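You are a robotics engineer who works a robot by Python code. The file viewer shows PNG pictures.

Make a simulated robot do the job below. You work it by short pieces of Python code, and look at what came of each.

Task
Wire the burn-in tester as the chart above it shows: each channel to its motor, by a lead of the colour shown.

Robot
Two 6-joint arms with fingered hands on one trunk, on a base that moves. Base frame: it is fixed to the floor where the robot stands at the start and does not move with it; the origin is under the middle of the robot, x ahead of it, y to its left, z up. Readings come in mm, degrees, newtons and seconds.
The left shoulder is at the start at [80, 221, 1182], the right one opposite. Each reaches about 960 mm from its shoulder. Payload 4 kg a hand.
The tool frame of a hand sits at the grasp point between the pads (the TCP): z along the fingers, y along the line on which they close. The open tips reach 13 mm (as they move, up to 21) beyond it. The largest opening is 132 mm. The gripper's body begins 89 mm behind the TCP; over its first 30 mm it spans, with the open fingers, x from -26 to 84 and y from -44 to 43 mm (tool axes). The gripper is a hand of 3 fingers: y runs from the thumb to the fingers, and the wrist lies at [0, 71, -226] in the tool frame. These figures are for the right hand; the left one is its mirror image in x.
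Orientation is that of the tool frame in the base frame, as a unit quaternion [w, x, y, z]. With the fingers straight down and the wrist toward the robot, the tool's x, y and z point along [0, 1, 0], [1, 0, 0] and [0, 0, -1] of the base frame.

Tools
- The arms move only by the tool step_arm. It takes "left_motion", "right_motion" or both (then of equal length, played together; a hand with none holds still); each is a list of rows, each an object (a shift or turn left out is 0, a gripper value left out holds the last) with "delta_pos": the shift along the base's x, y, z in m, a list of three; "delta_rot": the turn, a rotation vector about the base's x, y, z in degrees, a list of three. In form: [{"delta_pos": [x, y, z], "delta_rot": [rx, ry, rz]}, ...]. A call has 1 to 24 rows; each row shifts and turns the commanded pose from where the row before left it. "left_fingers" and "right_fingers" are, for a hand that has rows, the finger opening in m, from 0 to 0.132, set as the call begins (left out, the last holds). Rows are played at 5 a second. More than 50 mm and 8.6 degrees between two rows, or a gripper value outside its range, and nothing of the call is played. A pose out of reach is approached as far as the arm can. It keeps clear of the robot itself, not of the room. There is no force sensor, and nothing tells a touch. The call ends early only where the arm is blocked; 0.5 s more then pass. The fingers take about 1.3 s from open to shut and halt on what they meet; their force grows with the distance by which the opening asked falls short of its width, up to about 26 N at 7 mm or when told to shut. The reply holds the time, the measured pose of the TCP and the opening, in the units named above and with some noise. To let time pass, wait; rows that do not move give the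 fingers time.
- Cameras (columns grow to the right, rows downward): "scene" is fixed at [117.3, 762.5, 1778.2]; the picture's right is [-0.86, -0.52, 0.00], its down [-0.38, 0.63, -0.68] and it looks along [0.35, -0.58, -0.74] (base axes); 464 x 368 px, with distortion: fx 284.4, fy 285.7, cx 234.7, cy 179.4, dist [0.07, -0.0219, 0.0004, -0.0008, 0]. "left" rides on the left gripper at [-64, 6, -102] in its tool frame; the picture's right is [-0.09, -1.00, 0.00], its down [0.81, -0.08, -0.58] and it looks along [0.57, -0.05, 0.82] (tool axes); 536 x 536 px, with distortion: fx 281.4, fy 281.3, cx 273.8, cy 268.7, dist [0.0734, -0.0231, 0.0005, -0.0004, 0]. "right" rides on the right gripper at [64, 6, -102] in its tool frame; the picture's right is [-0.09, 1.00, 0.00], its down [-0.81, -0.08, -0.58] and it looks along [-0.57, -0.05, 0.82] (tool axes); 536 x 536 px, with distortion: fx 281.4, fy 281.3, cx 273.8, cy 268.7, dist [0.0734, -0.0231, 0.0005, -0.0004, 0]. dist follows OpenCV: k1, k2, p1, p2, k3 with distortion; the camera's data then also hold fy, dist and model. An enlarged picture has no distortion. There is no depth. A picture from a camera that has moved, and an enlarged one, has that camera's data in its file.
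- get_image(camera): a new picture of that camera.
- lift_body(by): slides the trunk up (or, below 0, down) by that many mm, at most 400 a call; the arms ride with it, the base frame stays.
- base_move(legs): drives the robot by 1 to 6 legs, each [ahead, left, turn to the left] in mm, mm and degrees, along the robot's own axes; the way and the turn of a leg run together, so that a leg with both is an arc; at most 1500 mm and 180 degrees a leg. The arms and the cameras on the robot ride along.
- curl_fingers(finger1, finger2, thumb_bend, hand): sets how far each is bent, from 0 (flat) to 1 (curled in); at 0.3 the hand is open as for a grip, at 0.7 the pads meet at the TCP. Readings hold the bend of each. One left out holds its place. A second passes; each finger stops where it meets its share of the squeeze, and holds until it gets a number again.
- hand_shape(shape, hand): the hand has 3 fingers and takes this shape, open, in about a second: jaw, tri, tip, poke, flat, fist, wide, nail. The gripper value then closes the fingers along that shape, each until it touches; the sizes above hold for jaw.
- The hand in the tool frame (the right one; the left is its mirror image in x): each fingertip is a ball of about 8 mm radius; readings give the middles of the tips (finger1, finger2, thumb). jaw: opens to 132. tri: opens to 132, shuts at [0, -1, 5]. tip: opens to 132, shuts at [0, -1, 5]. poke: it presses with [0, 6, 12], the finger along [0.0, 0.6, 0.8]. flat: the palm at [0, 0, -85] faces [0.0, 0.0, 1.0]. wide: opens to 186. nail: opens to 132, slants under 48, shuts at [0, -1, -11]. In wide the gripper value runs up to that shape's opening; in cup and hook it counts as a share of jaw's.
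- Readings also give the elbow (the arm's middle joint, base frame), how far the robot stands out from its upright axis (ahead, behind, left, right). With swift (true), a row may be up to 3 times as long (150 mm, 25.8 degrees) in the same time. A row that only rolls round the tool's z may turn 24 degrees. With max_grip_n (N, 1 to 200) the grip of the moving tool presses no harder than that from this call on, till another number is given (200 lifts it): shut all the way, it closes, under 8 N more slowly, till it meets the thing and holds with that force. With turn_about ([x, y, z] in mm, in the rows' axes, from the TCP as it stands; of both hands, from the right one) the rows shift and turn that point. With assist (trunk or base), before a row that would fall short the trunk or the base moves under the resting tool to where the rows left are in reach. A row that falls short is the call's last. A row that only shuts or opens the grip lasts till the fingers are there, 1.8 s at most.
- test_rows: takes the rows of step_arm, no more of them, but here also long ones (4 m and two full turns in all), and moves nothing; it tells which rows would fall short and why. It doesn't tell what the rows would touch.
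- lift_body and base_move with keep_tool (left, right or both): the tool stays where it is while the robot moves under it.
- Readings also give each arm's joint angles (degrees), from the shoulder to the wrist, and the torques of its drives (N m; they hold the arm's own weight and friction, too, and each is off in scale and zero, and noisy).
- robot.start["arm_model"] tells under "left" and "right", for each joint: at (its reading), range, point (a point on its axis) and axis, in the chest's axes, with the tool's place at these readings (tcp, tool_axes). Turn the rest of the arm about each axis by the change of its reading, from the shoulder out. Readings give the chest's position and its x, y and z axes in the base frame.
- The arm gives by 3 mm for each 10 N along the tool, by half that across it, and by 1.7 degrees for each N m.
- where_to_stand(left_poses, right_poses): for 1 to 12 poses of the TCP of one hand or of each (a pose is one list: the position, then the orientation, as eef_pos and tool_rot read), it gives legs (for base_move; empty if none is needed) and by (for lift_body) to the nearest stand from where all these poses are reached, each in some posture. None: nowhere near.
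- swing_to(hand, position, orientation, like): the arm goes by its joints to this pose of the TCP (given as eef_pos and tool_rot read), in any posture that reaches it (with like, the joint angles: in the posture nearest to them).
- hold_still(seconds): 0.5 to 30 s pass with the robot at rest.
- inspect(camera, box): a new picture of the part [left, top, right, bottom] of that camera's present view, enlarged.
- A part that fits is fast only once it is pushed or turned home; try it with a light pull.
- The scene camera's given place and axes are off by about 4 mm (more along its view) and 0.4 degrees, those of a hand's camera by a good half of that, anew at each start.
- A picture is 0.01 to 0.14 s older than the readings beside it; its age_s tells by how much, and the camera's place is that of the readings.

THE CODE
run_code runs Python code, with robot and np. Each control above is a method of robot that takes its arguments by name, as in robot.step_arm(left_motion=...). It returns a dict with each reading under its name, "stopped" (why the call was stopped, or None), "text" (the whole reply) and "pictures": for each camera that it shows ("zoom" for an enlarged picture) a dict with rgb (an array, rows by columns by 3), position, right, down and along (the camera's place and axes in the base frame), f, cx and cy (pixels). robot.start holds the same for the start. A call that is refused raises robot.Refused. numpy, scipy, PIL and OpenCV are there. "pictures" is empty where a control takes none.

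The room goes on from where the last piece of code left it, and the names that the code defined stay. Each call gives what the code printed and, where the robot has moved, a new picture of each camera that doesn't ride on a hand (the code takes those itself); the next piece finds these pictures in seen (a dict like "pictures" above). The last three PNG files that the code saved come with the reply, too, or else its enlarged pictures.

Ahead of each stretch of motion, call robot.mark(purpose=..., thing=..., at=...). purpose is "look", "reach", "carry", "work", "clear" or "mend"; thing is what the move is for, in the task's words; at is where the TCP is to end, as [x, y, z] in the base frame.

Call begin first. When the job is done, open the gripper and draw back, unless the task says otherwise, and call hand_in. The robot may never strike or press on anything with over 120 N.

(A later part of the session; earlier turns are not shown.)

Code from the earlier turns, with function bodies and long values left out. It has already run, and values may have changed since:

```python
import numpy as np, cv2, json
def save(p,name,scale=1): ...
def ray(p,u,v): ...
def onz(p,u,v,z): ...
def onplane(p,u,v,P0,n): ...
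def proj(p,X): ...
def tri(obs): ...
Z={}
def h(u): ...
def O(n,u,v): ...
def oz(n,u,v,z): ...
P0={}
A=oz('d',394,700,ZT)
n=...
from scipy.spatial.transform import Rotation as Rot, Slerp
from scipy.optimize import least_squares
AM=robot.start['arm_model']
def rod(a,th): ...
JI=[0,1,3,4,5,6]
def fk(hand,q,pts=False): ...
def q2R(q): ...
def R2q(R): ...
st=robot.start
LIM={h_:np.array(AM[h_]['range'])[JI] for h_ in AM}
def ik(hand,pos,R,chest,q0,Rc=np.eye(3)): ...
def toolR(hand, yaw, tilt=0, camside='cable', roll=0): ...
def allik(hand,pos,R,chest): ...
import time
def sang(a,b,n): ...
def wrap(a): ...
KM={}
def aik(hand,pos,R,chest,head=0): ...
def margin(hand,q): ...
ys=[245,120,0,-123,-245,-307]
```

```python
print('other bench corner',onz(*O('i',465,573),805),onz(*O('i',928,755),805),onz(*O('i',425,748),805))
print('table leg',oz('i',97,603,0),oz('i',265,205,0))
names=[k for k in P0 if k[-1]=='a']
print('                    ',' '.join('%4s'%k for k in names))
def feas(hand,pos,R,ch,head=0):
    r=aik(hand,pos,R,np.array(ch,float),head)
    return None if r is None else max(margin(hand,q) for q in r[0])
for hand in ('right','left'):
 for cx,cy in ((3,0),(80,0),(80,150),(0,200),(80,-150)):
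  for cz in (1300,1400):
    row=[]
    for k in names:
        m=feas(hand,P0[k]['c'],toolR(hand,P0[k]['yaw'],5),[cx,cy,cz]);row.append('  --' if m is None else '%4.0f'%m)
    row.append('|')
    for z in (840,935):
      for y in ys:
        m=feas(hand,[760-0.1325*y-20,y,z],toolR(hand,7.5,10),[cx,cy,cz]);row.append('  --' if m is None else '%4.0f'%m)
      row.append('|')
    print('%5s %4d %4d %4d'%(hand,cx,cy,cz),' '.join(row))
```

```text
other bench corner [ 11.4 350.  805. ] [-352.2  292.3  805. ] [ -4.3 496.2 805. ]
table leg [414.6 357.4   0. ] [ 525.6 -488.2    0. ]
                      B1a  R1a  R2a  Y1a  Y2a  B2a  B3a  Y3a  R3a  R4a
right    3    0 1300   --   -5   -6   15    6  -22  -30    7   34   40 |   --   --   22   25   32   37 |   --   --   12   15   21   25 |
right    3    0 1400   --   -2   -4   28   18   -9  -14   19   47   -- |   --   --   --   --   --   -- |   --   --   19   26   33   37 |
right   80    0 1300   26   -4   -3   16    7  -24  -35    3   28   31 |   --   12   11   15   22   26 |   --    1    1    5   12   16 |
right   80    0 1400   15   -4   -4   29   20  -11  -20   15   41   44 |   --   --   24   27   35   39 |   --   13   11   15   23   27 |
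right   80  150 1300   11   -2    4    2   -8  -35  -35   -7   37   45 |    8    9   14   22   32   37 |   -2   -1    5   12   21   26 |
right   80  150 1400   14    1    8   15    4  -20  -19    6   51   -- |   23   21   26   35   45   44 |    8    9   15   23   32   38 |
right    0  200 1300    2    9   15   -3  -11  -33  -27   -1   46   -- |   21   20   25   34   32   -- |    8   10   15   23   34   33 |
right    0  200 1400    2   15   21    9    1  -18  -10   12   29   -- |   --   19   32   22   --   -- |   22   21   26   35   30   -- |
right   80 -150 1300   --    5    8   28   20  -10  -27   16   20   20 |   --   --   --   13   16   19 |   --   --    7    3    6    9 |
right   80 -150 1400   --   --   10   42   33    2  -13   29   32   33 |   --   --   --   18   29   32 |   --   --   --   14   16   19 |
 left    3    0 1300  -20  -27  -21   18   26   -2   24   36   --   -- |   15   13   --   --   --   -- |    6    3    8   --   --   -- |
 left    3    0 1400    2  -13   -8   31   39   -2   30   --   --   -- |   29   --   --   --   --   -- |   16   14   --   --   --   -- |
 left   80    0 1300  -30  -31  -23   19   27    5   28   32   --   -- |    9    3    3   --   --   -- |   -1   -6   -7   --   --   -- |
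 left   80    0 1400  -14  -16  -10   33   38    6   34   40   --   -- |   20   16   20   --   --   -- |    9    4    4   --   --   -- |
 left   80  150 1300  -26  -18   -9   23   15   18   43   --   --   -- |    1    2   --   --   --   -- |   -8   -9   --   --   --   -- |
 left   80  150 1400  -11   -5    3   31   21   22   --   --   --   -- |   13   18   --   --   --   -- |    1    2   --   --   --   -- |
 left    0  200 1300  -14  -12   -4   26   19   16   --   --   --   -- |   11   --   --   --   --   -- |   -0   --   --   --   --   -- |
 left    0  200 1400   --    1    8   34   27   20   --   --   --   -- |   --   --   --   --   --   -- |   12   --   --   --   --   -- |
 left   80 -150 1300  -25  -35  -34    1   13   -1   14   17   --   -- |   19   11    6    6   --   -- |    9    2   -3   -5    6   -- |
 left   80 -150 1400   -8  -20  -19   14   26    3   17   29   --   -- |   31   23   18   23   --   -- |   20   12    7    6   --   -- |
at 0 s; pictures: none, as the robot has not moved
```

```python
def sockpos(col,row):  # col 1..10,row 0 lower /1 upper
    return np.array([727.5,244.6,0])+(col-1)*np.array([8.125,-61.3,0])+np.array([0,0,840.5+95*row])
NY=7.55
nrm=np.array([np.cos(np.radians(NY)),np.sin(np.radians(NY)),0])
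col={c:i+1 for i,c in enumerate('ABCDEFGHJK')}
jobs={'R1':(1,'C'),'B1':(2,'A'),'Y1':(3,'E'),'R2':(4,'B'),'B2':(5,'G'),'R3':(6,'D'),'Y2':(7,'J'),'B3':(8,'F'),'R4':(9,'K'),'Y3':(10,'H')}
def fz(hand,pos,R,ch,head):
    r=aik(hand,pos,R,np.array(ch,float),head)
    if r is None: return -99
    return max(margin(hand,q) for q in r[0])
res={}
import itertools
t0=time.time()
for cx,cy,hd,cz in itertools.product((0,60,120),(-200,-100,0,50),(-15,0,15,30),(1320,1400,1480)):
    ch=[cx,cy,cz];out={}
    for L,(c,m) in jobs.items():
        for hand in ('right','left'):
            pk=min(fz(hand,P0[L+e]['c'],toolR(hand,P0[L+e]['yaw'],0),ch,hd) for e in 'a')
            if pk<0: out[L,hand]=pk;continue
            sg=1 if hand=='right' else -1
            a=[max(fz(hand,sockpos(cc,rr)-25*nrm,toolR(hand,NY,5,roll=sg*ro),ch,hd) for ro in (0,20)) for cc,rr in ((c,0),(col[m],1))]
            out[L,hand]=min(pk,*a)
    res[cx,cy,hd,cz]=out
print(time.time()-t0)
sc=lambda o:[max(o[L,'right'],o[L,'left']) for L in jobs]
for k in sorted(res,key=lambda k:-sum(min(x,10) if x>0 else -10 for x in sc(res[k])))[:15]:
    o=res[k];print(k,' '.join('%s:%s%3.0f'%(L,'r' if o[L,'right']>o[L,'left'] else 'l',max(o[L,'right'],o[L,'left'])) for L in jobs))
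for L in jobs:
  for hand in ('right','left'):
    ks=sorted(res,key=lambda k:-res[k][L,hand])[:3];print(L,hand,[(k,round(res[k][L,hand])) for k in ks])
print((toolR('right',NY,5,roll=20)@KM['right']['w']))
```

```text
7.978219270706177
(120, 0, 30, 1480) R1:r  8 B1:r  9 Y1:r 11 R2:r  7 B2:r  0 R3:r  9 Y2:r 25 B3:r-10 R4:r 30 Y3:r 15
(120, 50, 15, 1480) R1:r  7 B1:r 13 Y1:l 27 R2:r  6 B2:r -2 R3:r 12 Y2:r 28 B3:r-10 R4:r 33 Y3:r 17
(120, 50, 30, 1480) R1:r  8 B1:r  7 Y1:r 13 R2:r  7 B2:r -4 R3:r 10 Y2:r 28 B3:r-10 R4:r 34 Y3:r 11
(120, 0, 15, 1480) R1:l -1 B1:r 17 Y1:l 22 R2:r 12 B2:r  2 R3:r 12 Y2:r 24 B3:r -9 R4:r 29 Y3:r 20
(60, 0, 30, 1480) R1:r  6 B1:r 15 Y1:r 15 R2:r  4 B2:r -2 R3:r 13 Y2:r 28 B3:r-10 R4:r 33 Y3:r 19
(120, 0, 0, 1400) R1:l-16 B1:r 16 Y1:r  6 R2:r  4 B2:l  7 R3:r  6 Y2:r 16 B3:r-21 R4:r 21 Y3:r 12
(120, -100, 15, 1480) R1:l -4 B1:l-99 Y1:l 20 R2:r 22 B2:r 11 R3:r 14 Y2:r 19 B3:r -6 R4:r 22 Y3:r 16
(120, -200, 15, 1400) R1:l-17 B1:l  3 Y1:l 10 R2:l-19 B2:l  9 R3:r  9 Y2:l 18 B3:l  9 R4:r  7 Y3:r  3
(120, -100, 30, 1480) R1:l-99 B1:l-99 Y1:r  9 R2:r 12 B2:r 10 R3:r  8 Y2:r 18 B3:r -7 R4:r 23 Y3:r 15
(60, -100, 30, 1480) R1:l-99 B1:l-99 Y1:r 14 R2:r 16 B2:r  7 R3:r 14 Y2:r 21 B3:r -7 R4:r 26 Y3:r 19
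(120, 0, 0, 1480) R1:l -4 B1:l -3 Y1:l 13 R2:r  6 B2:l 18 R3:r 18 Y2:r 26 B3:r -7 R4:r 31 Y3:r 23
(120, 50, 0, 1400) R1:r -1 B1:r 12 Y1:r  7 R2:r -2 B2:l 12 R3:r  6 Y2:r 20 B3:r-22 R4:r 24 Y3:r 12
(60, 50, 30, 1480) R1:r  1 B1:r 13 Y1:r 16 R2:r -4 B2:r -5 R3:r 14 Y2:r 24 B3:r-10 R4:r 32 Y3:r 15
(120, -200, 15, 1480) R1:l -3 B1:l-99 Y1:l 22 R2:l -6 B2:l 12 R3:r 23 Y2:r 16 B3:r  1 R4:r 18 Y3:r 15
(60, 0, 15, 1400) R1:l-10 B1:r 13 Y1:l 24 R2:r  0 B2:r-11 R3:r  6 Y2:r 19 B3:r-21 R4:r 23 Y3:r 14
R1 right [((120, 50, 30, 1480), 8), ((120, 0, 30, 1480), 8), ((120, 50, 15, 1480), 7)]
R1 left [((120, 50, 15, 1480), 2), ((60, 50, 0, 1480), 1), ((0, -200, -15, 1480), 1)]
B1 right [((60, 50, 15, 1480), 21), ((0, 50, 30, 1480), 20), ((0, 50, 15, 1400), 18)]
B1 left [((0, 0, -15, 1480), 14), ((0, 50, -15, 1480), 9), ((60, 0, 0, 1480), 8)]
Y1 right [((0, 50, 30, 1480), 21), ((0, 0, 30, 1480), 20), ((60, 50, 15, 1480), 19)]
Y1 left [((120, 50, 15, 1480), 27), ((60, 50, 0, 1480), 25), ((0, 50, -15, 1480), 24)]
R2 right [((120, -100, 15, 1480), 22), ((60, -100, 30, 1480), 16), ((120, 0, 15, 1480), 12)]
R2 left [((120, 50, 0, 1480), 8), ((120, 50, -15, 1480), 7), ((60, 50, -15, 1480), 5)]
B2 right [((60, -200, 30, 1480), 15), ((120, -100, 15, 1480), 11), ((120, -100, 30, 1480), 10)]
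B2 left [((0, -200, -15, 1480), 23), ((120, 0, 0, 1480), 18), ((60, 50, -15, 1480), 18)]
R3 right [((120, -100, 0, 1480), 25), ((120, -200, 15, 1480), 23), ((60, -200, 15, 1400), 23)]
R3 left [((120, -200, -15, 1400), -2), ((120, -200, 0, 1320), -4), ((60, -200, -15, 1320), -6)]
Y2 right [((120, 50, 0, 1480), 29), ((60, 0, 15, 1480), 28), ((120, 50, 30, 1480), 28)]
Y2 left [((60, -100, -15, 1480), 19), ((120, -200, 0, 1480), 19), ((120, -200, 15, 1400), 18)]
B3 right [((120, -200, 0, 1480), 3), ((60, -200, 15, 1480), 1), ((120, -200, 15, 1480), 1)]
B3 left [((60, -200, -15, 1480), 15), ((120, -200, 0, 1480), 15), ((120, -200, -15, 1480), 11)]
R4 right [((120, 50, 30, 1480), 34), ((60, 0, 30, 1480), 33), ((120, 50, 15, 1480), 33)]
R4 left [((0, -200, -15, 1320), -99), ((0, -200, -15, 1400), -99), ((0, -200, -15, 1480), -99)]
Y3 right [((60, 0, 15, 1480), 25), ((0, -100, 30, 1480), 24), ((0, -200, 30, 1480), 23)]
Y3 left [((120, -200, -15, 1480), 10), ((60, -200, -15, 1400), 4), ((120, -100, -15, 1400), -1)]
[-18.1 -12.9 235.4]
at 0 s; pictures: none, as the robot has not moved
```

```python
L0=robot.get_image(camera='left')['pictures']['left']
for q in [(582,322),(568,10),(1070,372)]: print(onz(L0,h(q[0]),h(q[1]),0))
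for cz in (1480,1580):
  for cx,cy,hd in ((100,0,15),(120,0,20),(120,-100,0),(120,-200,0),(120,-300,0),(120,-300,15),(60,-300,15)):
    print(cx,cy,hd,cz,' '.join('%s %3.0f'%(k,fz('right',P0[k]['c'],toolR('right',P0[k]['yaw'],0),[cx,cy,cz],hd)) for k in names),'|',
      ' '.join('%3.0f'%fz('right',sockpos(c,0)-25*nrm,toolR('right',NY,8),[cx,cy,cz],hd) for c in range(1,11)))
```

```text
[ 764.3 1203.9    0. ]
[814.1 806.2   0. ]
[  68.6 1103.     0. ]
100 0 15 1480 B1a  22 R1a   9 R2a   9 Y1a  46 Y2a  35 B2a   2 B3a  -9 Y3a  23 R3a  47 R4a  46 | -99 -99  18  24  25  27  31  35  40  45
120 0 20 1480 B1a  42 R1a  13 R2a  14 Y1a  47 Y2a  37 B2a   2 B3a -10 Y3a  20 R3a  46 R4a  50 | -99  15  20  19  21  25  29  34  39  44
120 -100 0 1480 B1a -99 R1a -99 R2a  17 Y1a  53 Y2a  44 B2a  11 B3a  -3 Y3a  39 R3a  40 R4a  42 | -99 -99 -99 -99 -99 -99  29  34  36  40
120 -200 0 1480 B1a -99 R1a -99 R2a -99 Y1a  48 Y2a  52 B2a  20 B3a   3 Y3a  49 R3a  37 R4a  37 | -99 -99 -99 -99 -99 -99 -99 -99  24  35
120 -300 0 1480 B1a -99 R1a -99 R2a -99 Y1a -99 Y2a  42 B2a  30 B3a  12 Y3a  44 R3a -99 R4a  29 | -99 -99 -99 -99 -99 -99 -99 -99 -99 -99
120 -300 15 1480 B1a -99 R1a -99 R2a -99 Y1a  36 Y2a  51 B2a  28 B3a   8 Y3a  43 R3a  29 R4a  27 | -99 -99 -99 -99 -99 -99 -99 -99  28  28
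60 -300 15 1480 B1a -99 R1a -99 R2a -99 Y1a -99 Y2a  50 B2a  27 B3a  10 Y3a  48 R3a  18 R4a  31 | -99 -99 -99 -99 -99 -99 -99 -99 -99 -99
100 0 15 1580 B1a -99 R1a -99 R2a  16 Y1a  59 Y2a  48 B2a  17 B3a  10 Y3a  37 R3a  36 R4a -99 | -99 -99 -99 -99 -99 -99  22  26  24 -99
120 0 20 1580 B1a -99 R1a  28 R2a  23 Y1a  56 Y2a  49 B2a  17 B3a   8 Y3a  34 R3a  49 R4a -99 | -99 -99 -99 -99  27  38  43  45  43  38
120 -100 0 1580 B1a -99 R1a -99 R2a -99 Y1a  45 Y2a  57 B2a  27 B3a  17 Y3a  52 R3a -99 R4a -99 | -99 -99 -99 -99 -99 -99 -99 -99 -99 -99
120 -200 0 1580 B1a -99 R1a -99 R2a -99 Y1a -99 Y2a  34 B2a  36 B3a  26 Y3a  63 R3a -99 R4a -99 | -99 -99 -99 -99 -99 -99 -99 -99 -99 -99
120 -300 0 1580 B1a -99 R1a -99 R2a -99 Y1a -99 Y2a -99 B2a -99 B3a -99 Y3a  58 R3a -99 R4a -99 | -99 -99 -99 -99 -99 -99 -99 -99 -99 -99
120 -300 15 1580 B1a -99 R1a -99 R2a -99 Y1a -99 Y2a -99 B2a  28 B3a  28 Y3a  57 R3a -99 R4a -99 | -99 -99 -99 -99 -99 -99 -99 -99 -99 -99
60 -300 15 1580 B1a -99 R1a -99 R2a -99 Y1a -99 Y2a -99 B2a -99 B3a -99 Y3a  60 R3a -99 R4a -99 | -99 -99 -99 -99 -99 -99 -99 -99 -99 -99
at 0 s; pictures: none, as the robot has not moved
```

```python
ST={}
def upd(r):
    for k,v in r.items():
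        if k not in ('pictures','text'): ST[k]=v
    if r.get('stopped'): print('STOPPED:',r['stopped'])
    return r
upd(robot.start)
robot.mark(purpose='reach',thing='red lead for channel 6',at=[706,-266,900])
r=upd(robot.lift_body(by=290))
r=upd(robot.base_move(legs=[[119,-21,20]]))
print(r['text'])
```

```text
time: 6.2
left_eef_pos: [378.2, 831.8, 1079.9]
left_tool_rot: [-0.047, 0.554, 0.796, 0.241]
left_gripper_width: 132.0
left_shape: jaw
left_bend: [0.3, 0.3, 0.3]
left_fingertips: [[-12.2, 73.5, 5.5], [11.2, 74.2, 4.6], [-0.3, -74.6, 4.0]]
left_joint angles: [41.0, 37.4, 0.0, 77.8, -30.5, -115.7, -47.2]
left_joint torques: [1.71, 26.25, -0.16, 5.59, -0.5, 0.02, 0.21]
left_elbow: [240.3, 461.7, 1191.8]
right_eef_pos: [439.9, -109.9, 1531.8]
right_tool_rot: [0.001, 0.57, 0.822, -0.001]
right_gripper_width: 131.9
right_shape: jaw
right_bend: [0.3, 0.3, 0.3]
right_fingertips: [[11.9, 73.2, 5.5], [-12.0, 74.0, 4.9], [0.5, -75.3, 4.5]]
right_joint angles: [-0.4, 79.6, 0.0, 128.7, -0.2, 111.8, 0.2]
right_joint torques: [0.89, 16.67, -0.65, -2.5, 0.1, -0.6, -0.26]
right_elbow: [620.0, -41.6, 1439.2]
trunk travel left (down, up): [-722.0, 118.0]
robot x, y, heading: [119.1, -3.2, 20.5]
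stands out: [618.0, 290.0, 706.0, 291.0]
chest position: [123.2, 5.7, 1469.7]
chest axes: [[0.9369, 0.3497, -0.0041], [-0.3497, 0.9369, -0.0015], [0.0033, 0.0028, 1.0]]
at 6 s; pictures: scene
```

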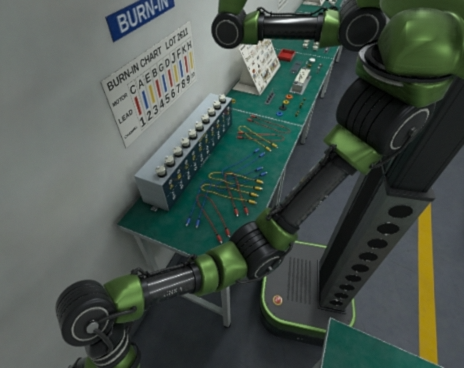

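```python
def chest(): return np.array(ST['chest position']),ST['robot x, y, heading'][2]
ch,hd=chest()
for pos in ([706,-266,812],[470,0,812],[540,-207,812],[600,0,900],[470,280,812]):
    print(pos)
    for yaw in (-20,7.5,45,90,135,180,225,255):
        r=aik('right',pos,toolR('right',yaw,5),ch,hd)
        print('  ',yaw,None if r is None else ([q.round(0).tolist() for q in r[0]],r[1].round(0)))
```

```text
[706, -266, 812]
   -20 ([[23.0, 10.0, 75.0, 141.0, 93.0, 110.0], [23.0, 10.0, 75.0, -39.0, -93.0, -70.0]], array([ 375., -179., 1107.]))
   7.5 ([[24.0, 4.0, 82.0, 140.0, 76.0, 87.0], [24.0, 4.0, 82.0, -40.0, -76.0, -93.0]], array([ 339., -179., 1099.]))
   45 ([[29.0, -1.0, 87.0, 156.0, 53.0, 47.0], [29.0, -1.0, 87.0, -24.0, -53.0, -133.0]], array([ 307., -180., 1094.]))
   90 ([[38.0, 0.0, 86.0, -161.0, 50.0, -23.0], [38.0, 0.0, 86.0, 19.0, -50.0, 157.0]], array([ 311., -186., 1095.]))
   135 ([[42.0, 8.0, 77.0, -141.0, 75.0, -72.0], [42.0, 8.0, 77.0, 39.0, -75.0, 108.0]], array([ 355., -207., 1103.]))
   180 ([[40.0, 17.0, 65.0, -144.0, 100.0, -107.0], [40.0, 17.0, 65.0, 36.0, -100.0, 73.0]], array([ 412., -224., 1123.]))
   225 ([[35.0, 24.0, 55.0, -163.0, 115.0, -145.0], [35.0, 24.0, 55.0, 17.0, -115.0, 35.0]], array([ 452., -221., 1142.]))
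   255 ([[31.0, 24.0, 54.0, 179.0, 119.0, -173.0], [31.0, 24.0, 54.0, -1.0, -119.0, 7.0]], array([ 457., -208., 1143.]))
[470, 0, 812]
   -20 ([[-30.0, -9.0, 95.0, 161.0, 123.0, 157.0], [-30.0, -9.0, 95.0, -19.0, -123.0, -23.0]], array([ 261., -190., 1093.]))
   7.5 ([[-35.0, -13.0, 99.0, 149.0, 113.0, 134.0], [-35.0, -13.0, 99.0, -31.0, -113.0, -46.0]], array([ 248., -211., 1095.]))
   45 ([[-37.0, -19.0, 104.0, 140.0, 91.0, 106.0], [-37.0, -19.0, 104.0, -40.0, -91.0, -74.0]], array([ 226., -250., 1103.]))
   90 ([[-30.0, -27.0, 109.0, 147.0, 57.0, 65.0], [-30.0, -27.0, 109.0, -33.0, -57.0, -115.0]], array([ 189., -280., 1117.]))
   135 ([[-14.0, -27.0, 110.0, -165.0, 44.0, -16.0], [-14.0, -27.0, 110.0, 15.0, -44.0, 164.0]], array([ 159., -254., 1119.]))
   180 ([[-5.0, -21.0, 105.0, -141.0, 73.0, -70.0], [-5.0, -21.0, 105.0, 39.0, -73.0, 110.0]], array([ 186., -217., 1105.]))
   225 ([[-8.0, -13.0, 99.0, -143.0, 102.0, -102.0], [-8.0, -13.0, 99.0, 37.0, -102.0, 78.0]], array([ 235., -196., 1095.]))
   255 ([[-13.0, -8.0, 95.0, -151.0, 116.0, -124.0], [-13.0, -8.0, 95.0, 29.0, -116.0, 56.0]], array([ 259., -184., 1093.]))
[540, -207, 812]
   -20 ([[12.0, -15.0, 101.0, 142.0, 101.0, 118.0], [12.0, -15.0, 101.0, -38.0, -101.0, -62.0]], array([ 211., -184., 1098.]))
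   7.5 ([[12.0, -21.0, 105.0, 139.0, 83.0, 97.0], [12.0, -21.0, 105.0, -41.0, -83.0, -83.0]], array([ 178., -189., 1105.]))
   45 ([[19.0, -26.0, 109.0, 149.0, 54.0, 60.0], [19.0, -26.0, 109.0, -31.0, -54.0, -120.0]], array([ 141., -177., 1116.]))
   90 ([[35.0, -26.0, 109.0, -162.0, 46.0, -22.0], [35.0, -26.0, 109.0, 18.0, -46.0, 158.0]], array([ 146., -141., 1117.]))
   135 ([[43.0, -19.0, 104.0, -140.0, 76.0, -73.0], [43.0, -19.0, 104.0, 40.0, -76.0, 107.0]], array([ 192., -141., 1103.]))
   180 ([[40.0, -11.0, 98.0, -143.0, 104.0, -105.0], [40.0, -11.0, 98.0, 37.0, -104.0, 75.0]], array([ 240., -163., 1094.]))
   225 ([[32.0, -6.0, 93.0, -160.0, 122.0, -139.0], [32.0, -6.0, 93.0, 20.0, -122.0, 41.0]], array([ 271., -174., 1093.]))
   255 ([[26.0, -6.0, 92.0, -177.0, 127.0, -168.0], [26.0, -6.0, 92.0, 3.0, -127.0, 12.0]], array([ 275., -175., 1093.]))
[600, 0, 900]
   -20 ([[-16.0, 5.0, 95.0, 148.0, 129.0, 134.0], [-16.0, 5.0, 95.0, -32.0, -129.0, -46.0]], array([ 331., -132., 1100.]))
   7.5 ([[-19.0, 0.0, 101.0, 140.0, 115.0, 110.0], [-19.0, 0.0, 101.0, -40.0, -115.0, -70.0]], array([ 305., -149., 1095.]))
   45 ([[-18.0, -7.0, 108.0, 141.0, 91.0, 81.0], [-18.0, -7.0, 108.0, -39.0, -91.0, -99.0]], array([ 269., -178., 1093.]))
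   90 ([[-11.0, -12.0, 114.0, 162.0, 65.0, 35.0], [-11.0, -12.0, 114.0, -18.0, -65.0, -145.0]], array([ 236., -197., 1095.]))
   135 ([[-0.0, -11.0, 112.0, -159.0, 67.0, -25.0], [-0.0, -11.0, 112.0, 21.0, -67.0, 155.0]], array([ 244., -186., 1094.]))
   180 ([[4.0, -3.0, 104.0, -141.0, 92.0, -67.0], [4.0, -3.0, 104.0, 39.0, -92.0, 113.0]], array([ 291., -169., 1093.]))
   225 ([[1.0, 5.0, 95.0, -141.0, 118.0, -100.0], [1.0, 5.0, 95.0, 39.0, -118.0, 80.0]], array([ 340., -151., 1100.]))
   255 ([[-3.0, 9.0, 91.0, -152.0, 132.0, -127.0], [-3.0, 9.0, 91.0, 28.0, -132.0, 53.0]], array([ 359., -137., 1105.]))
[470, 280, 812]
   -20 ([[-49.0, 38.0, 29.0, 175.0, 108.0, -179.0], [-49.0, 38.0, 29.0, -5.0, -108.0, 1.0]], array([ 367.,   71., 1200.]))
   7.5 ([[-52.0, 32.0, 40.0, 160.0, 108.0, 156.0], [-52.0, 32.0, 40.0, -20.0, -108.0, -24.0]], array([ 345.,   47., 1174.]))
   45 ([[-54.0, 23.0, 56.0, 144.0, 96.0, 123.0], [-54.0, 23.0, 56.0, -36.0, -96.0, -57.0]], array([ 320.,   -1., 1139.]))
   90 ([[-53.0, 12.0, 71.0, 141.0, 71.0, 85.0], [-53.0, 12.0, 71.0, -39.0, -71.0, -95.0]], array([ 306.,  -62., 1112.]))
   135 ([[-47.0, 7.0, 78.0, 165.0, 47.0, 31.0], [-47.0, 7.0, 78.0, -15.0, -47.0, -149.0]], array([ 306.,  -96., 1103.]))
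   180 ([[-40.0, 10.0, 74.0, -152.0, 53.0, -38.0], [-40.0, 10.0, 74.0, 28.0, -53.0, 142.0]], array([ 324.,  -84., 1108.]))
   225 ([[-38.0, 20.0, 61.0, -139.0, 78.0, -83.0], [-38.0, 20.0, 61.0, 41.0, -78.0, 97.0]], array([ 359.,  -37., 1130.]))
   255 ([[-39.0, 27.0, 49.0, -143.0, 93.0, -108.0], [-39.0, 27.0, 49.0, 37.0, -93.0, 72.0]], array([ 379.,    3., 1155.]))
at 6 s; pictures: none, as the robot has not moved
```

```python
def cur(hand='right'): return np.array(ST[hand+'_eef_pos'],float),q2R(ST[hand+'_tool_rot'])
def curq(hand='right'): return np.array(ST[hand+'_joint angles'])[JI]
def ikq(pos,R,ch=None,hd=None,hand='right'):
    if ch is None: ch,hd=chest()
    r=aik(hand,pos,R,np.array(ch,float),hd)
    if r is None: return None
    return [q for q in r[0] if q[4]<0][0]
def fkw(q,hand='right',ch=None,hd=None):
    if ch is None: ch,hd=chest()
    Rc=rod([0,0,1],np.radians(hd));p,R,P=fk(hand,q,True)
    return Rc@p+ch,Rc@R,P@Rc.T+ch
def q7(q): return [float(x) for x in np.insert(q,2,0)]
tp=np.array([680,-275,930.]);tR=toolR('right',24,0)
qt=ikq(tp,tR);q0=curq();print(q0,qt)
for s in np.linspace(0,1,11):
    p,R,P=fkw(q0+(qt-q0)*s);print(p,R[:,2]*100,'wrist',P[4])
print(onplane(*O('d',312,407),A,n), 'wall',onz(*O('d',0,600),805),onz(*O('d',75,530),805))
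```

```text
[ -0.4  79.6 128.7  -0.2 111.8   0.2] [  25.9    0.4  105.9  -34.3  -85.1 -123. ]
[ 437.5 -112.4 1533.4] [   0.4    0.2 -100. ] wrist [ 502.7  -88.  1759.3]
[ 381.1 -105.5 1567. ] [-52.2   2.  -85.3] wrist [ 554.8  -82.7 1725.7]
[ 371.   -79.9 1638.5] [-88.4  14.2 -44.5] wrist [ 603.2  -83.3 1683. ]
[ 428.5  -44.5 1713.9] [-93.5  34.3   8.6] wrist [ 645.7  -89.5 1631.9]
[ 551.   -16.  1752.2] [-63.9  54.9  53.9] wrist [ 680.4 -100.9 1573.5]
[ 709.2  -11.8 1720.9] [-9.9 67.2 73.4] wrist [ 705.7 -116.6 1509. ]
[ 855.8  -41.  1608.9] [47.5 65.5 58.8] wrist [ 719.9 -135.3 1440. ]
[ 942.6 -100.1 1432.6] [85.1 50.2 15.7] wrist [ 722.  -155.6 1368.2]
[ 938.6 -173.1 1230.6] [ 87.8  28.  -38.9] wrist [ 711.3 -176.1 1295.5]
[ 841.9 -237.9 1050.1] [ 54.8   8.5 -83.2] wrist [ 687.6 -194.9 1224. ]
[ 680. -275.  930.] [  -0.   -0. -100.] wrist [ 651.3 -210.4 1155.6]
Traceback (most recent call last):
  File "code15", line 18, in <module>
    print(onplane(*O('d',312,407),A,n), 'wall',onz(*O('d',0,600),805),onz(*O('d',75,530),805))
          ~~~~~~~^^^^^^^^^^^^^^^^^^^^^
  File "code3", line 12, in onplane
    o,d=ray(p,u,v); return o+d*np.dot(np.array(P0)-o,n)/np.dot(d,n)
                               ~~~~~~^^^^^^^^^^^^^^^^^^
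numpy._core._exceptions._UFuncNoLoopError: ufunc 'multiply' did not contain a loop with signature matching types (dtype('<U32'), dtype('<U1')) -> None
at 6 s; pictures: none, as the robot has not moved
```

```python
def showpath(qs,n=8):
    for a,b in zip(qs[:-1],qs[1:]):
        pa=fkw(a)[0];pb=fkw(b)[0];u=(pb-pa)/np.linalg.norm(pb-pa)
        for s in np.linspace(0,1,n):
            p,R,P=fkw(a+(b-a)*s);dev=np.linalg.norm((p-pa)-u*((p-pa)@u))
            print(p,(R[:,2]*100).round(0),'wrist',P[4].round(0),'elbow',P[2].round(0),'dev %.0f'%dev)
        print()
via=np.array([12,-15,128,-5,-15,-50.])
showpath([q0,via,qt])
```

```text
[ 437.5 -112.4 1533.4] [   0.    0. -100.] wrist [ 503.  -88. 1759.] elbow [ 624.  -41. 1441.] dev 0
[ 390.4 -119.6 1539. ] [-52.  -9. -85.] wrist [ 563.  -75. 1694.] elbow [ 611.  -58. 1354.] dev 26
[ 378.8 -112.5 1579.8] [-90.  -9. -43.] wrist [ 609.  -71. 1616.] elbow [ 579.  -79. 1273.] dev 14
[ 419.5  -91.1 1623.1] [-99.   0.  12.] wrist [ 636.  -74. 1529.] elbow [ 529. -104. 1203.] dev 67
[ 507.6  -62.8 1632. ] [-77.  17.  61.] wrist [ 643.  -85. 1439.] elbow [ 464. -128. 1148.] dev 131
[ 616.9  -38.6 1578.7] [-32.  36.  88.] wrist [ 628.  -99. 1350.] elbow [ 386. -151. 1111.] dev 159
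[ 707.   -28.2 1455.6] [22. 52. 83.] wrist [ 593. -117. 1268.] elbow [ 301. -170. 1094.] dev 119
[ 737.2  -35.6 1280.4] [63. 61. 48.] wrist [ 540. -135. 1197.] elbow [ 214. -184. 1098.] dev 0

[ 737.2  -35.6 1280.4] [63. 61. 48.] wrist [ 540. -135. 1197.] elbow [ 214. -184. 1098.] dev 0
[ 772.   -47.8 1212.6] [75. 63. 20.] wrist [ 557. -143. 1190.] elbow [ 228. -180. 1096.] dev 51
[ 793.3  -73.2 1143.6] [ 80.  59. -10.] wrist [ 573. -151. 1183.] elbow [ 242. -177. 1094.] dev 87
[ 798.9 -109.3 1078.2] [ 77.  50. -39.] wrist [ 590. -161. 1176.] elbow [ 256. -176. 1093.] dev 104
[ 788.4 -152.  1020.9] [ 67.  37. -64.] wrist [ 606. -172. 1170.] elbow [ 271. -175. 1093.] dev 101
[ 762.9 -196.8  975.6] [ 50.  23. -84.] wrist [ 622. -183. 1165.] elbow [ 285. -175. 1093.] dev 81
[ 725.4 -239.1  944.9] [ 26.  10. -96.] wrist [ 637. -196. 1160.] elbow [ 300. -176. 1094.] dev 46
[ 680. -275.  930.] [  -0.   -0. -100.] wrist [ 651. -210. 1156.] elbow [ 314. -179. 1095.] dev 0
at 6 s; pictures: none, as the robot has not moved
```

```python
tp=np.array([630,-295,930.]);tR=toolR('right',24,0);qt=ikq(tp,tR);print(qt)
via=np.array([20,-28,126,-5,-20,-50.])
showpath([q0,via,qt])
```

```text
[  30.1   -6.7  113.4  -32.8  -83.2 -126.6]
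[ 437.5 -112.4 1533.4] [   0.    0. -100.] wrist [ 503.  -88. 1759.] elbow [ 624.  -41. 1441.] dev 0
[ 392.7 -121.6 1538.2] [-56.  -9. -82.] wrist [ 574.  -78. 1684.] elbow [ 610.  -66. 1342.] dev 36
[ 390.6 -114.3 1579.4] [-94.  -6. -34.] wrist [ 624.  -81. 1592.] elbow [ 570.  -95. 1253.] dev 14
[ 448.8  -94.9 1614.8] [-96.   7.  26.] wrist [ 650.  -94. 1490.] elbow [ 507. -125. 1179.] dev 58
[ 554.3  -76.  1599.8] [-63.  25.  74.] wrist [ 647. -115. 1386.] elbow [ 424. -150. 1126.] dev 139
[ 665.8  -70.1 1507.1] [-6. 41. 91.] wrist [ 615. -137. 1286.] elbow [ 329. -169. 1097.] dev 180
[ 729.5  -81.6 1340.7] [51. 50. 70.] wrist [ 556. -158. 1199.] elbow [ 229. -177. 1095.] dev 139
[ 700.7 -103.5 1137.7] [84. 51. 20.] wrist [ 475. -173. 1131.] elbow [ 131. -176. 1121.] dev 0

[ 700.7 -103.5 1137.7] [84. 51. 20.] wrist [ 475. -173. 1131.] elbow [ 131. -176. 1121.] dev 0
[ 716.6 -114.  1088.6] [85. 53. -5.] wrist [ 493. -178. 1132.] elbow [ 150. -173. 1114.] dev 36
[ 723.8 -134.3 1041.6] [ 82.  49. -30.] wrist [ 512. -185. 1133.] elbow [ 169. -170. 1107.] dev 62
[ 721.4 -162.4  999.9] [ 74.  42. -54.] wrist [ 530. -192. 1136.] elbow [ 188. -169. 1102.] dev 74
[ 709.6 -195.6  966.2] [ 60.  31. -73.] wrist [ 548. -200. 1139.] elbow [ 208. -169. 1099.] dev 73
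[ 689.2 -230.9  942.7] [ 43.  20. -88.] wrist [ 566. -209. 1144.] elbow [ 228. -169. 1096.] dev 59
[ 661.9 -265.   930.5] [ 22.   9. -97.] wrist [ 584. -219. 1149.] elbow [ 248. -171. 1094.] dev 34
[ 630. -295.  930.] [  -0.   -0. -100.] wrist [ 601. -230. 1156.] elbow [ 268. -174. 1093.] dev 0
at 6 s; pictures: none, as the robot has not moved
```

```python
robot.mark(purpose='reach',thing='red lead for channel 6',at=tp.tolist())
pv,Rv,_=fkw(via)
r=upd(robot.swing_to(hand='right',position=pv.tolist(),orientation=R2q(Rv),like=q7(via)));print(r['time'],curq(),cur()[0])
r=upd(robot.swing_to(hand='right',position=tp.tolist(),orientation=R2q(tR),like=q7(qt)));print(r['time'],curq(),cur()[0])
r=upd(robot.hand_shape(shape='nail',hand='right'));print(r['text'])
def shot(name=None,scale=2,cam='right'):
    p=robot.get_image(camera=cam)['pictures'][cam]
    if name: save(p,name+'.png',scale);Z[name]=p
    return p
def zoom(name,box,cam='right',scale=2):
    p=robot.inspect(camera=cam,box=[int(round(b)) for b in box])['pictures']['zoom']
    if name: save(p,name+'.png',scale);Z[name]=p
    return p
shot('r1')
```

```text
Traceback (most recent call last):
  File "code18", line 4, in <module>
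    r=upd(robot.swing_to(hand='right',position=pv.tolist(),orientation=R2q(Rv),like=q7(via)));print(r['time'],curq(),cur()[0])
          ~~~~~~~~~~~~~~^^^^^^^^^^^^^^^^^^^^^^^^^^^^^^^^^^^^^^^^^^^^^^^^^^^^^^^^^^^^^^^^^^^^
Refused: it found no way there; nothing moved
at 6 s; pictures: scene
```

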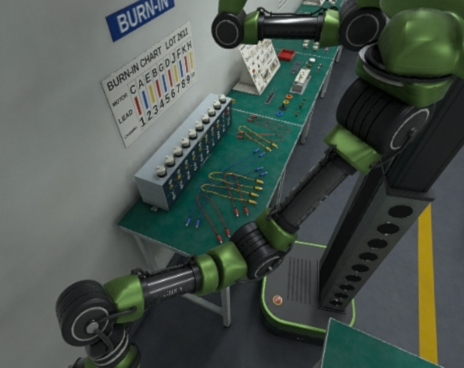

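```python
def shot(name=None,scale=2,cam='right'):
    p=robot.get_image(camera=cam)['pictures'][cam]
    if name: save(p,name+'.png',scale);Z[name]=p
    return p
def zoom(name,box,cam='right',scale=2):
    p=robot.inspect(camera=cam,box=[int(round(b)) for b in box])['pictures']['zoom']
    if name: save(p,name+'.png',scale);Z[name]=p
    return p
def rows_from(poses,maxd=45,maxa=8.2):
    # poses: dense list of (p,R); resample into rows within limits
    s=[0]
    for (a,Ra),(b,Rb) in zip(poses[:-1],poses[1:]):
        s.append(s[-1]+max(np.linalg.norm(b-a)/maxd,np.degrees(Rot.from_matrix(Rb@Ra.T).magnitude())/maxa,1e-6))
    s=np.array(s);n=max(1,int(np.ceil(s[-1])));t=np.linspace(0,s[-1],n+1)
    P=np.array([p for p,_ in poses]);Rs=Slerp(s,Rot.from_matrix([R for _,R in poses]))(t).as_matrix()
    Pt=np.stack([np.interp(t,s,P[:,i]) for i in range(3)],1)
    return [{'delta_pos':((Pt[i+1]-Pt[i])/1000).tolist(),'delta_rot':np.degrees(Rot.from_matrix(Rs[i+1]@Rs[i].T).as_rotvec()).tolist()} for i in range(n)]
from scipy.interpolate import PchipInterpolator
def jposes(qs,n=200):
    qs=np.array(qs);d=np.r_[0,np.cumsum(np.abs(np.diff(qs,axis=0)).max(1))]
    Q=PchipInterpolator(d,qs)(np.linspace(0,d[-1],n));return [fkw(q)[:2] for q in Q]
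via=np.array([20,-20,124,-5,-20,-50.])
ps=jposes([q0,via,qt]);rows=rows_from(ps);print(len(rows),np.array([p for p,_ in ps]).max(0))
print(robot.test_rows(right_motion=rows[:24])['text'])
```

```text
44 [ 749.3  -82.9 1561.7]
right hand would fall short: row 3, 4, 5, 6 (row 3: the arm would meet the robot's body; short by 9.0 mm and 8.0 degrees; another posture of the arm reaches the last pose; with assist the robot looks for a place from which the rows are in reach)
right fingertips at the last pose, as now bent (base frame): [[609.0, -50.0, 1412.0], [603.0, -71.0, 1422.0], [748.0, -105.0, 1404.0]]
at 6 s; pictures: scene
```

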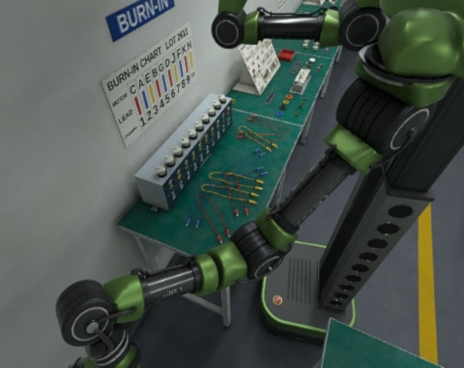

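```python
v1=np.array([4,62,116,-1,92,-6.]);via=np.array([20,-20,124,-5,-20,-50.])
ps=jposes([q0,v1,via,qt]);rows=rows_from(ps);print(len(rows),np.array([p for p,_ in ps]).max(0))
print(robot.test_rows(right_motion=rows[:24])['text'])
rl=rows_from(ps,maxd=100,maxa=17);print(len(rl));print(robot.test_rows(right_motion=rl)['text'])
```

```text
44 [ 748.9  -78.  1601.5]
every row is in reach
right fingertips at the last pose, as now bent (base frame): [[640.0, -43.0, 1409.0], [633.0, -64.0, 1420.0], [776.0, -106.0, 1406.0]]
21
every row is in reach
right fingertips at the last pose, as now bent (base frame): [[590.0, -234.0, 923.0], [612.0, -224.0, 923.0], [661.0, -365.0, 925.0]]
at 6 s; pictures: scene
```

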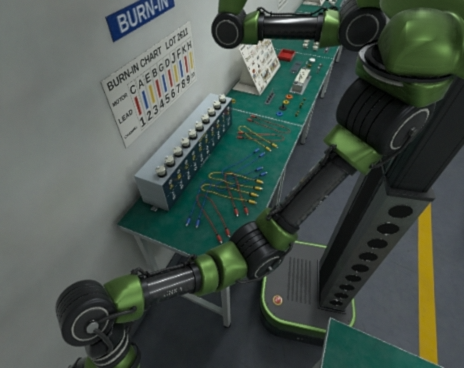

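```python
robot.mark(purpose='reach',thing='red lead for channel 6',at=tp.tolist())
r=upd(robot.step_arm(right_motion=rows[:20]));print(r['time'],curq(),cur()[0])
if not r['stopped']:
    r=upd(robot.step_arm(right_motion=rows[20:]));print(r['time'],curq(),cur()[0])
    r=upd(robot.hand_shape(shape='nail',hand='right'));print(r['text'])
shot('r1');
```

```text
11.5 [ 12.8   8.1 120.6  -2.2  33.1 -25.4] [ 635.8  -81.  1520.1]
17.5 [  30.    -6.5  113.1  -33.   -82.9 -126.2] [ 630.1 -297.6  928.5]
time: 18.4
left_eef_pos: [377.0, 830.7, 1082.6]
left_tool_rot: [-0.047, 0.554, 0.795, 0.243]
left_gripper_width: 132.0
left_shape: jaw
left_bend: [0.3, 0.3, 0.3]
left_fingertips: [[-12.2, 73.5, 5.5], [11.2, 74.2, 4.6], [-0.3, -74.6, 4.0]]
left_joint angles: [40.9, 37.5, 0.0, 77.5, -30.5, -115.6, -47.1]
left_joint torques: [1.21, 27.11, -0.08, 5.58, -0.37, 0.08, 0.28]
left_elbow: [240.8, 461.0, 1196.6]
right_eef_pos: [630.5, -297.6, 928.2]
right_tool_rot: [0.0, -0.206, 0.978, -0.004]
right_gripper_width: 131.9
right_shape: nail
right_bend: [0.3, 0.3, 0.3]
right_fingertips: [[11.9, 73.2, 5.5], [-12.0, 74.0, 4.9], [0.5, -75.3, 4.5]]
right_joint angles: [30.0, -6.5, 0.0, 113.0, -33.0, -82.8, -126.1]
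right_joint torques: [0.14, 6.35, -0.53, 7.52, -0.44, 0.26, -0.24]
right_elbow: [265.3, -179.3, 1094.0]
trunk travel left (down, up): [-722.0, 118.0]
robot x, y, heading: [119.1, -3.3, 20.5]
stands out: [616.0, 290.0, 705.0, 546.0]
chest position: [120.1, 3.6, 1469.2]
chest axes: [[0.9369, 0.3496, -0.0021], [-0.3496, 0.9369, -0.0008], [0.0017, 0.0015, 1.0]]
at 18 s; pictures: scene, r1.png
```

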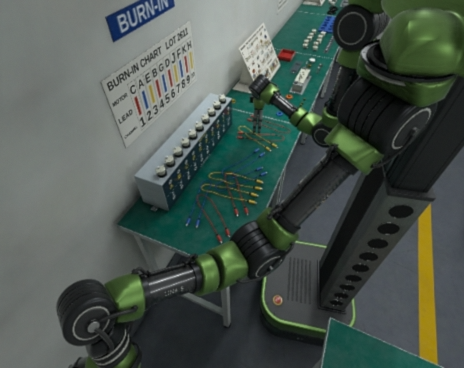

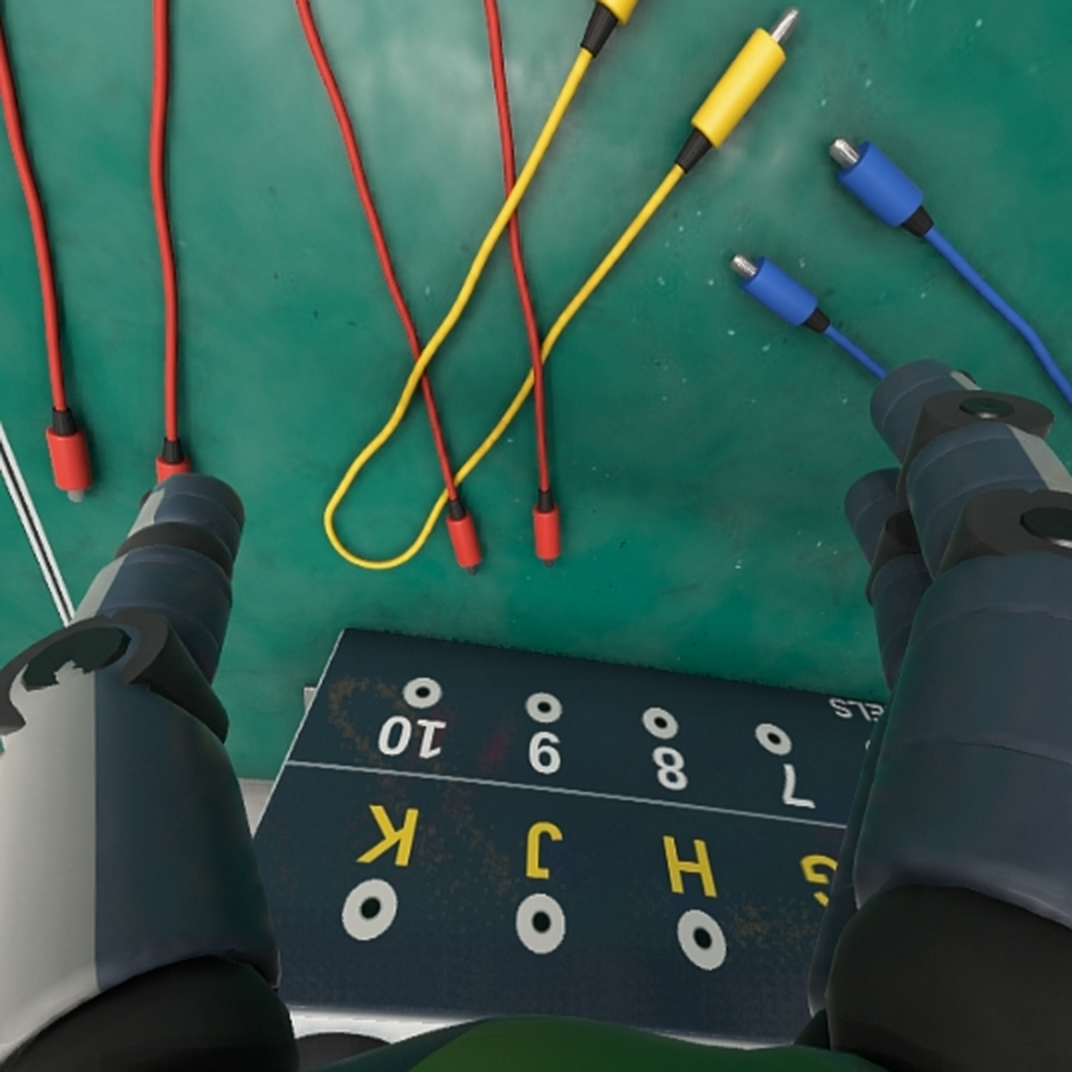

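```python
zoom('z1',[215,230,305,320]);zoom('z2',[170,400,300,500]);zoom('z3',[320,0,460,140]);
print({k:v for k,v in Z['r1'].items() if k!='rgb'})
```

```text
{'position': array([ 570.6, -316.9, 1029.2]), 'right': array([-0.3,  0.9, -0. ]), 'down': array([0.8, 0.3, 0.6]), 'along': array([ 0.5,  0.2, -0.8]), 'f': 281.4, 'cx': 273.8, 'cy': 268.7, 'fy': 281.3, 'dist': array([ 0.1, -0. ,  0. , -0. ,  0. ]), 'model': 'radial', 'age_s': 0.04}
at 18 s; pictures: z1.png, z2.png, z3.png
```

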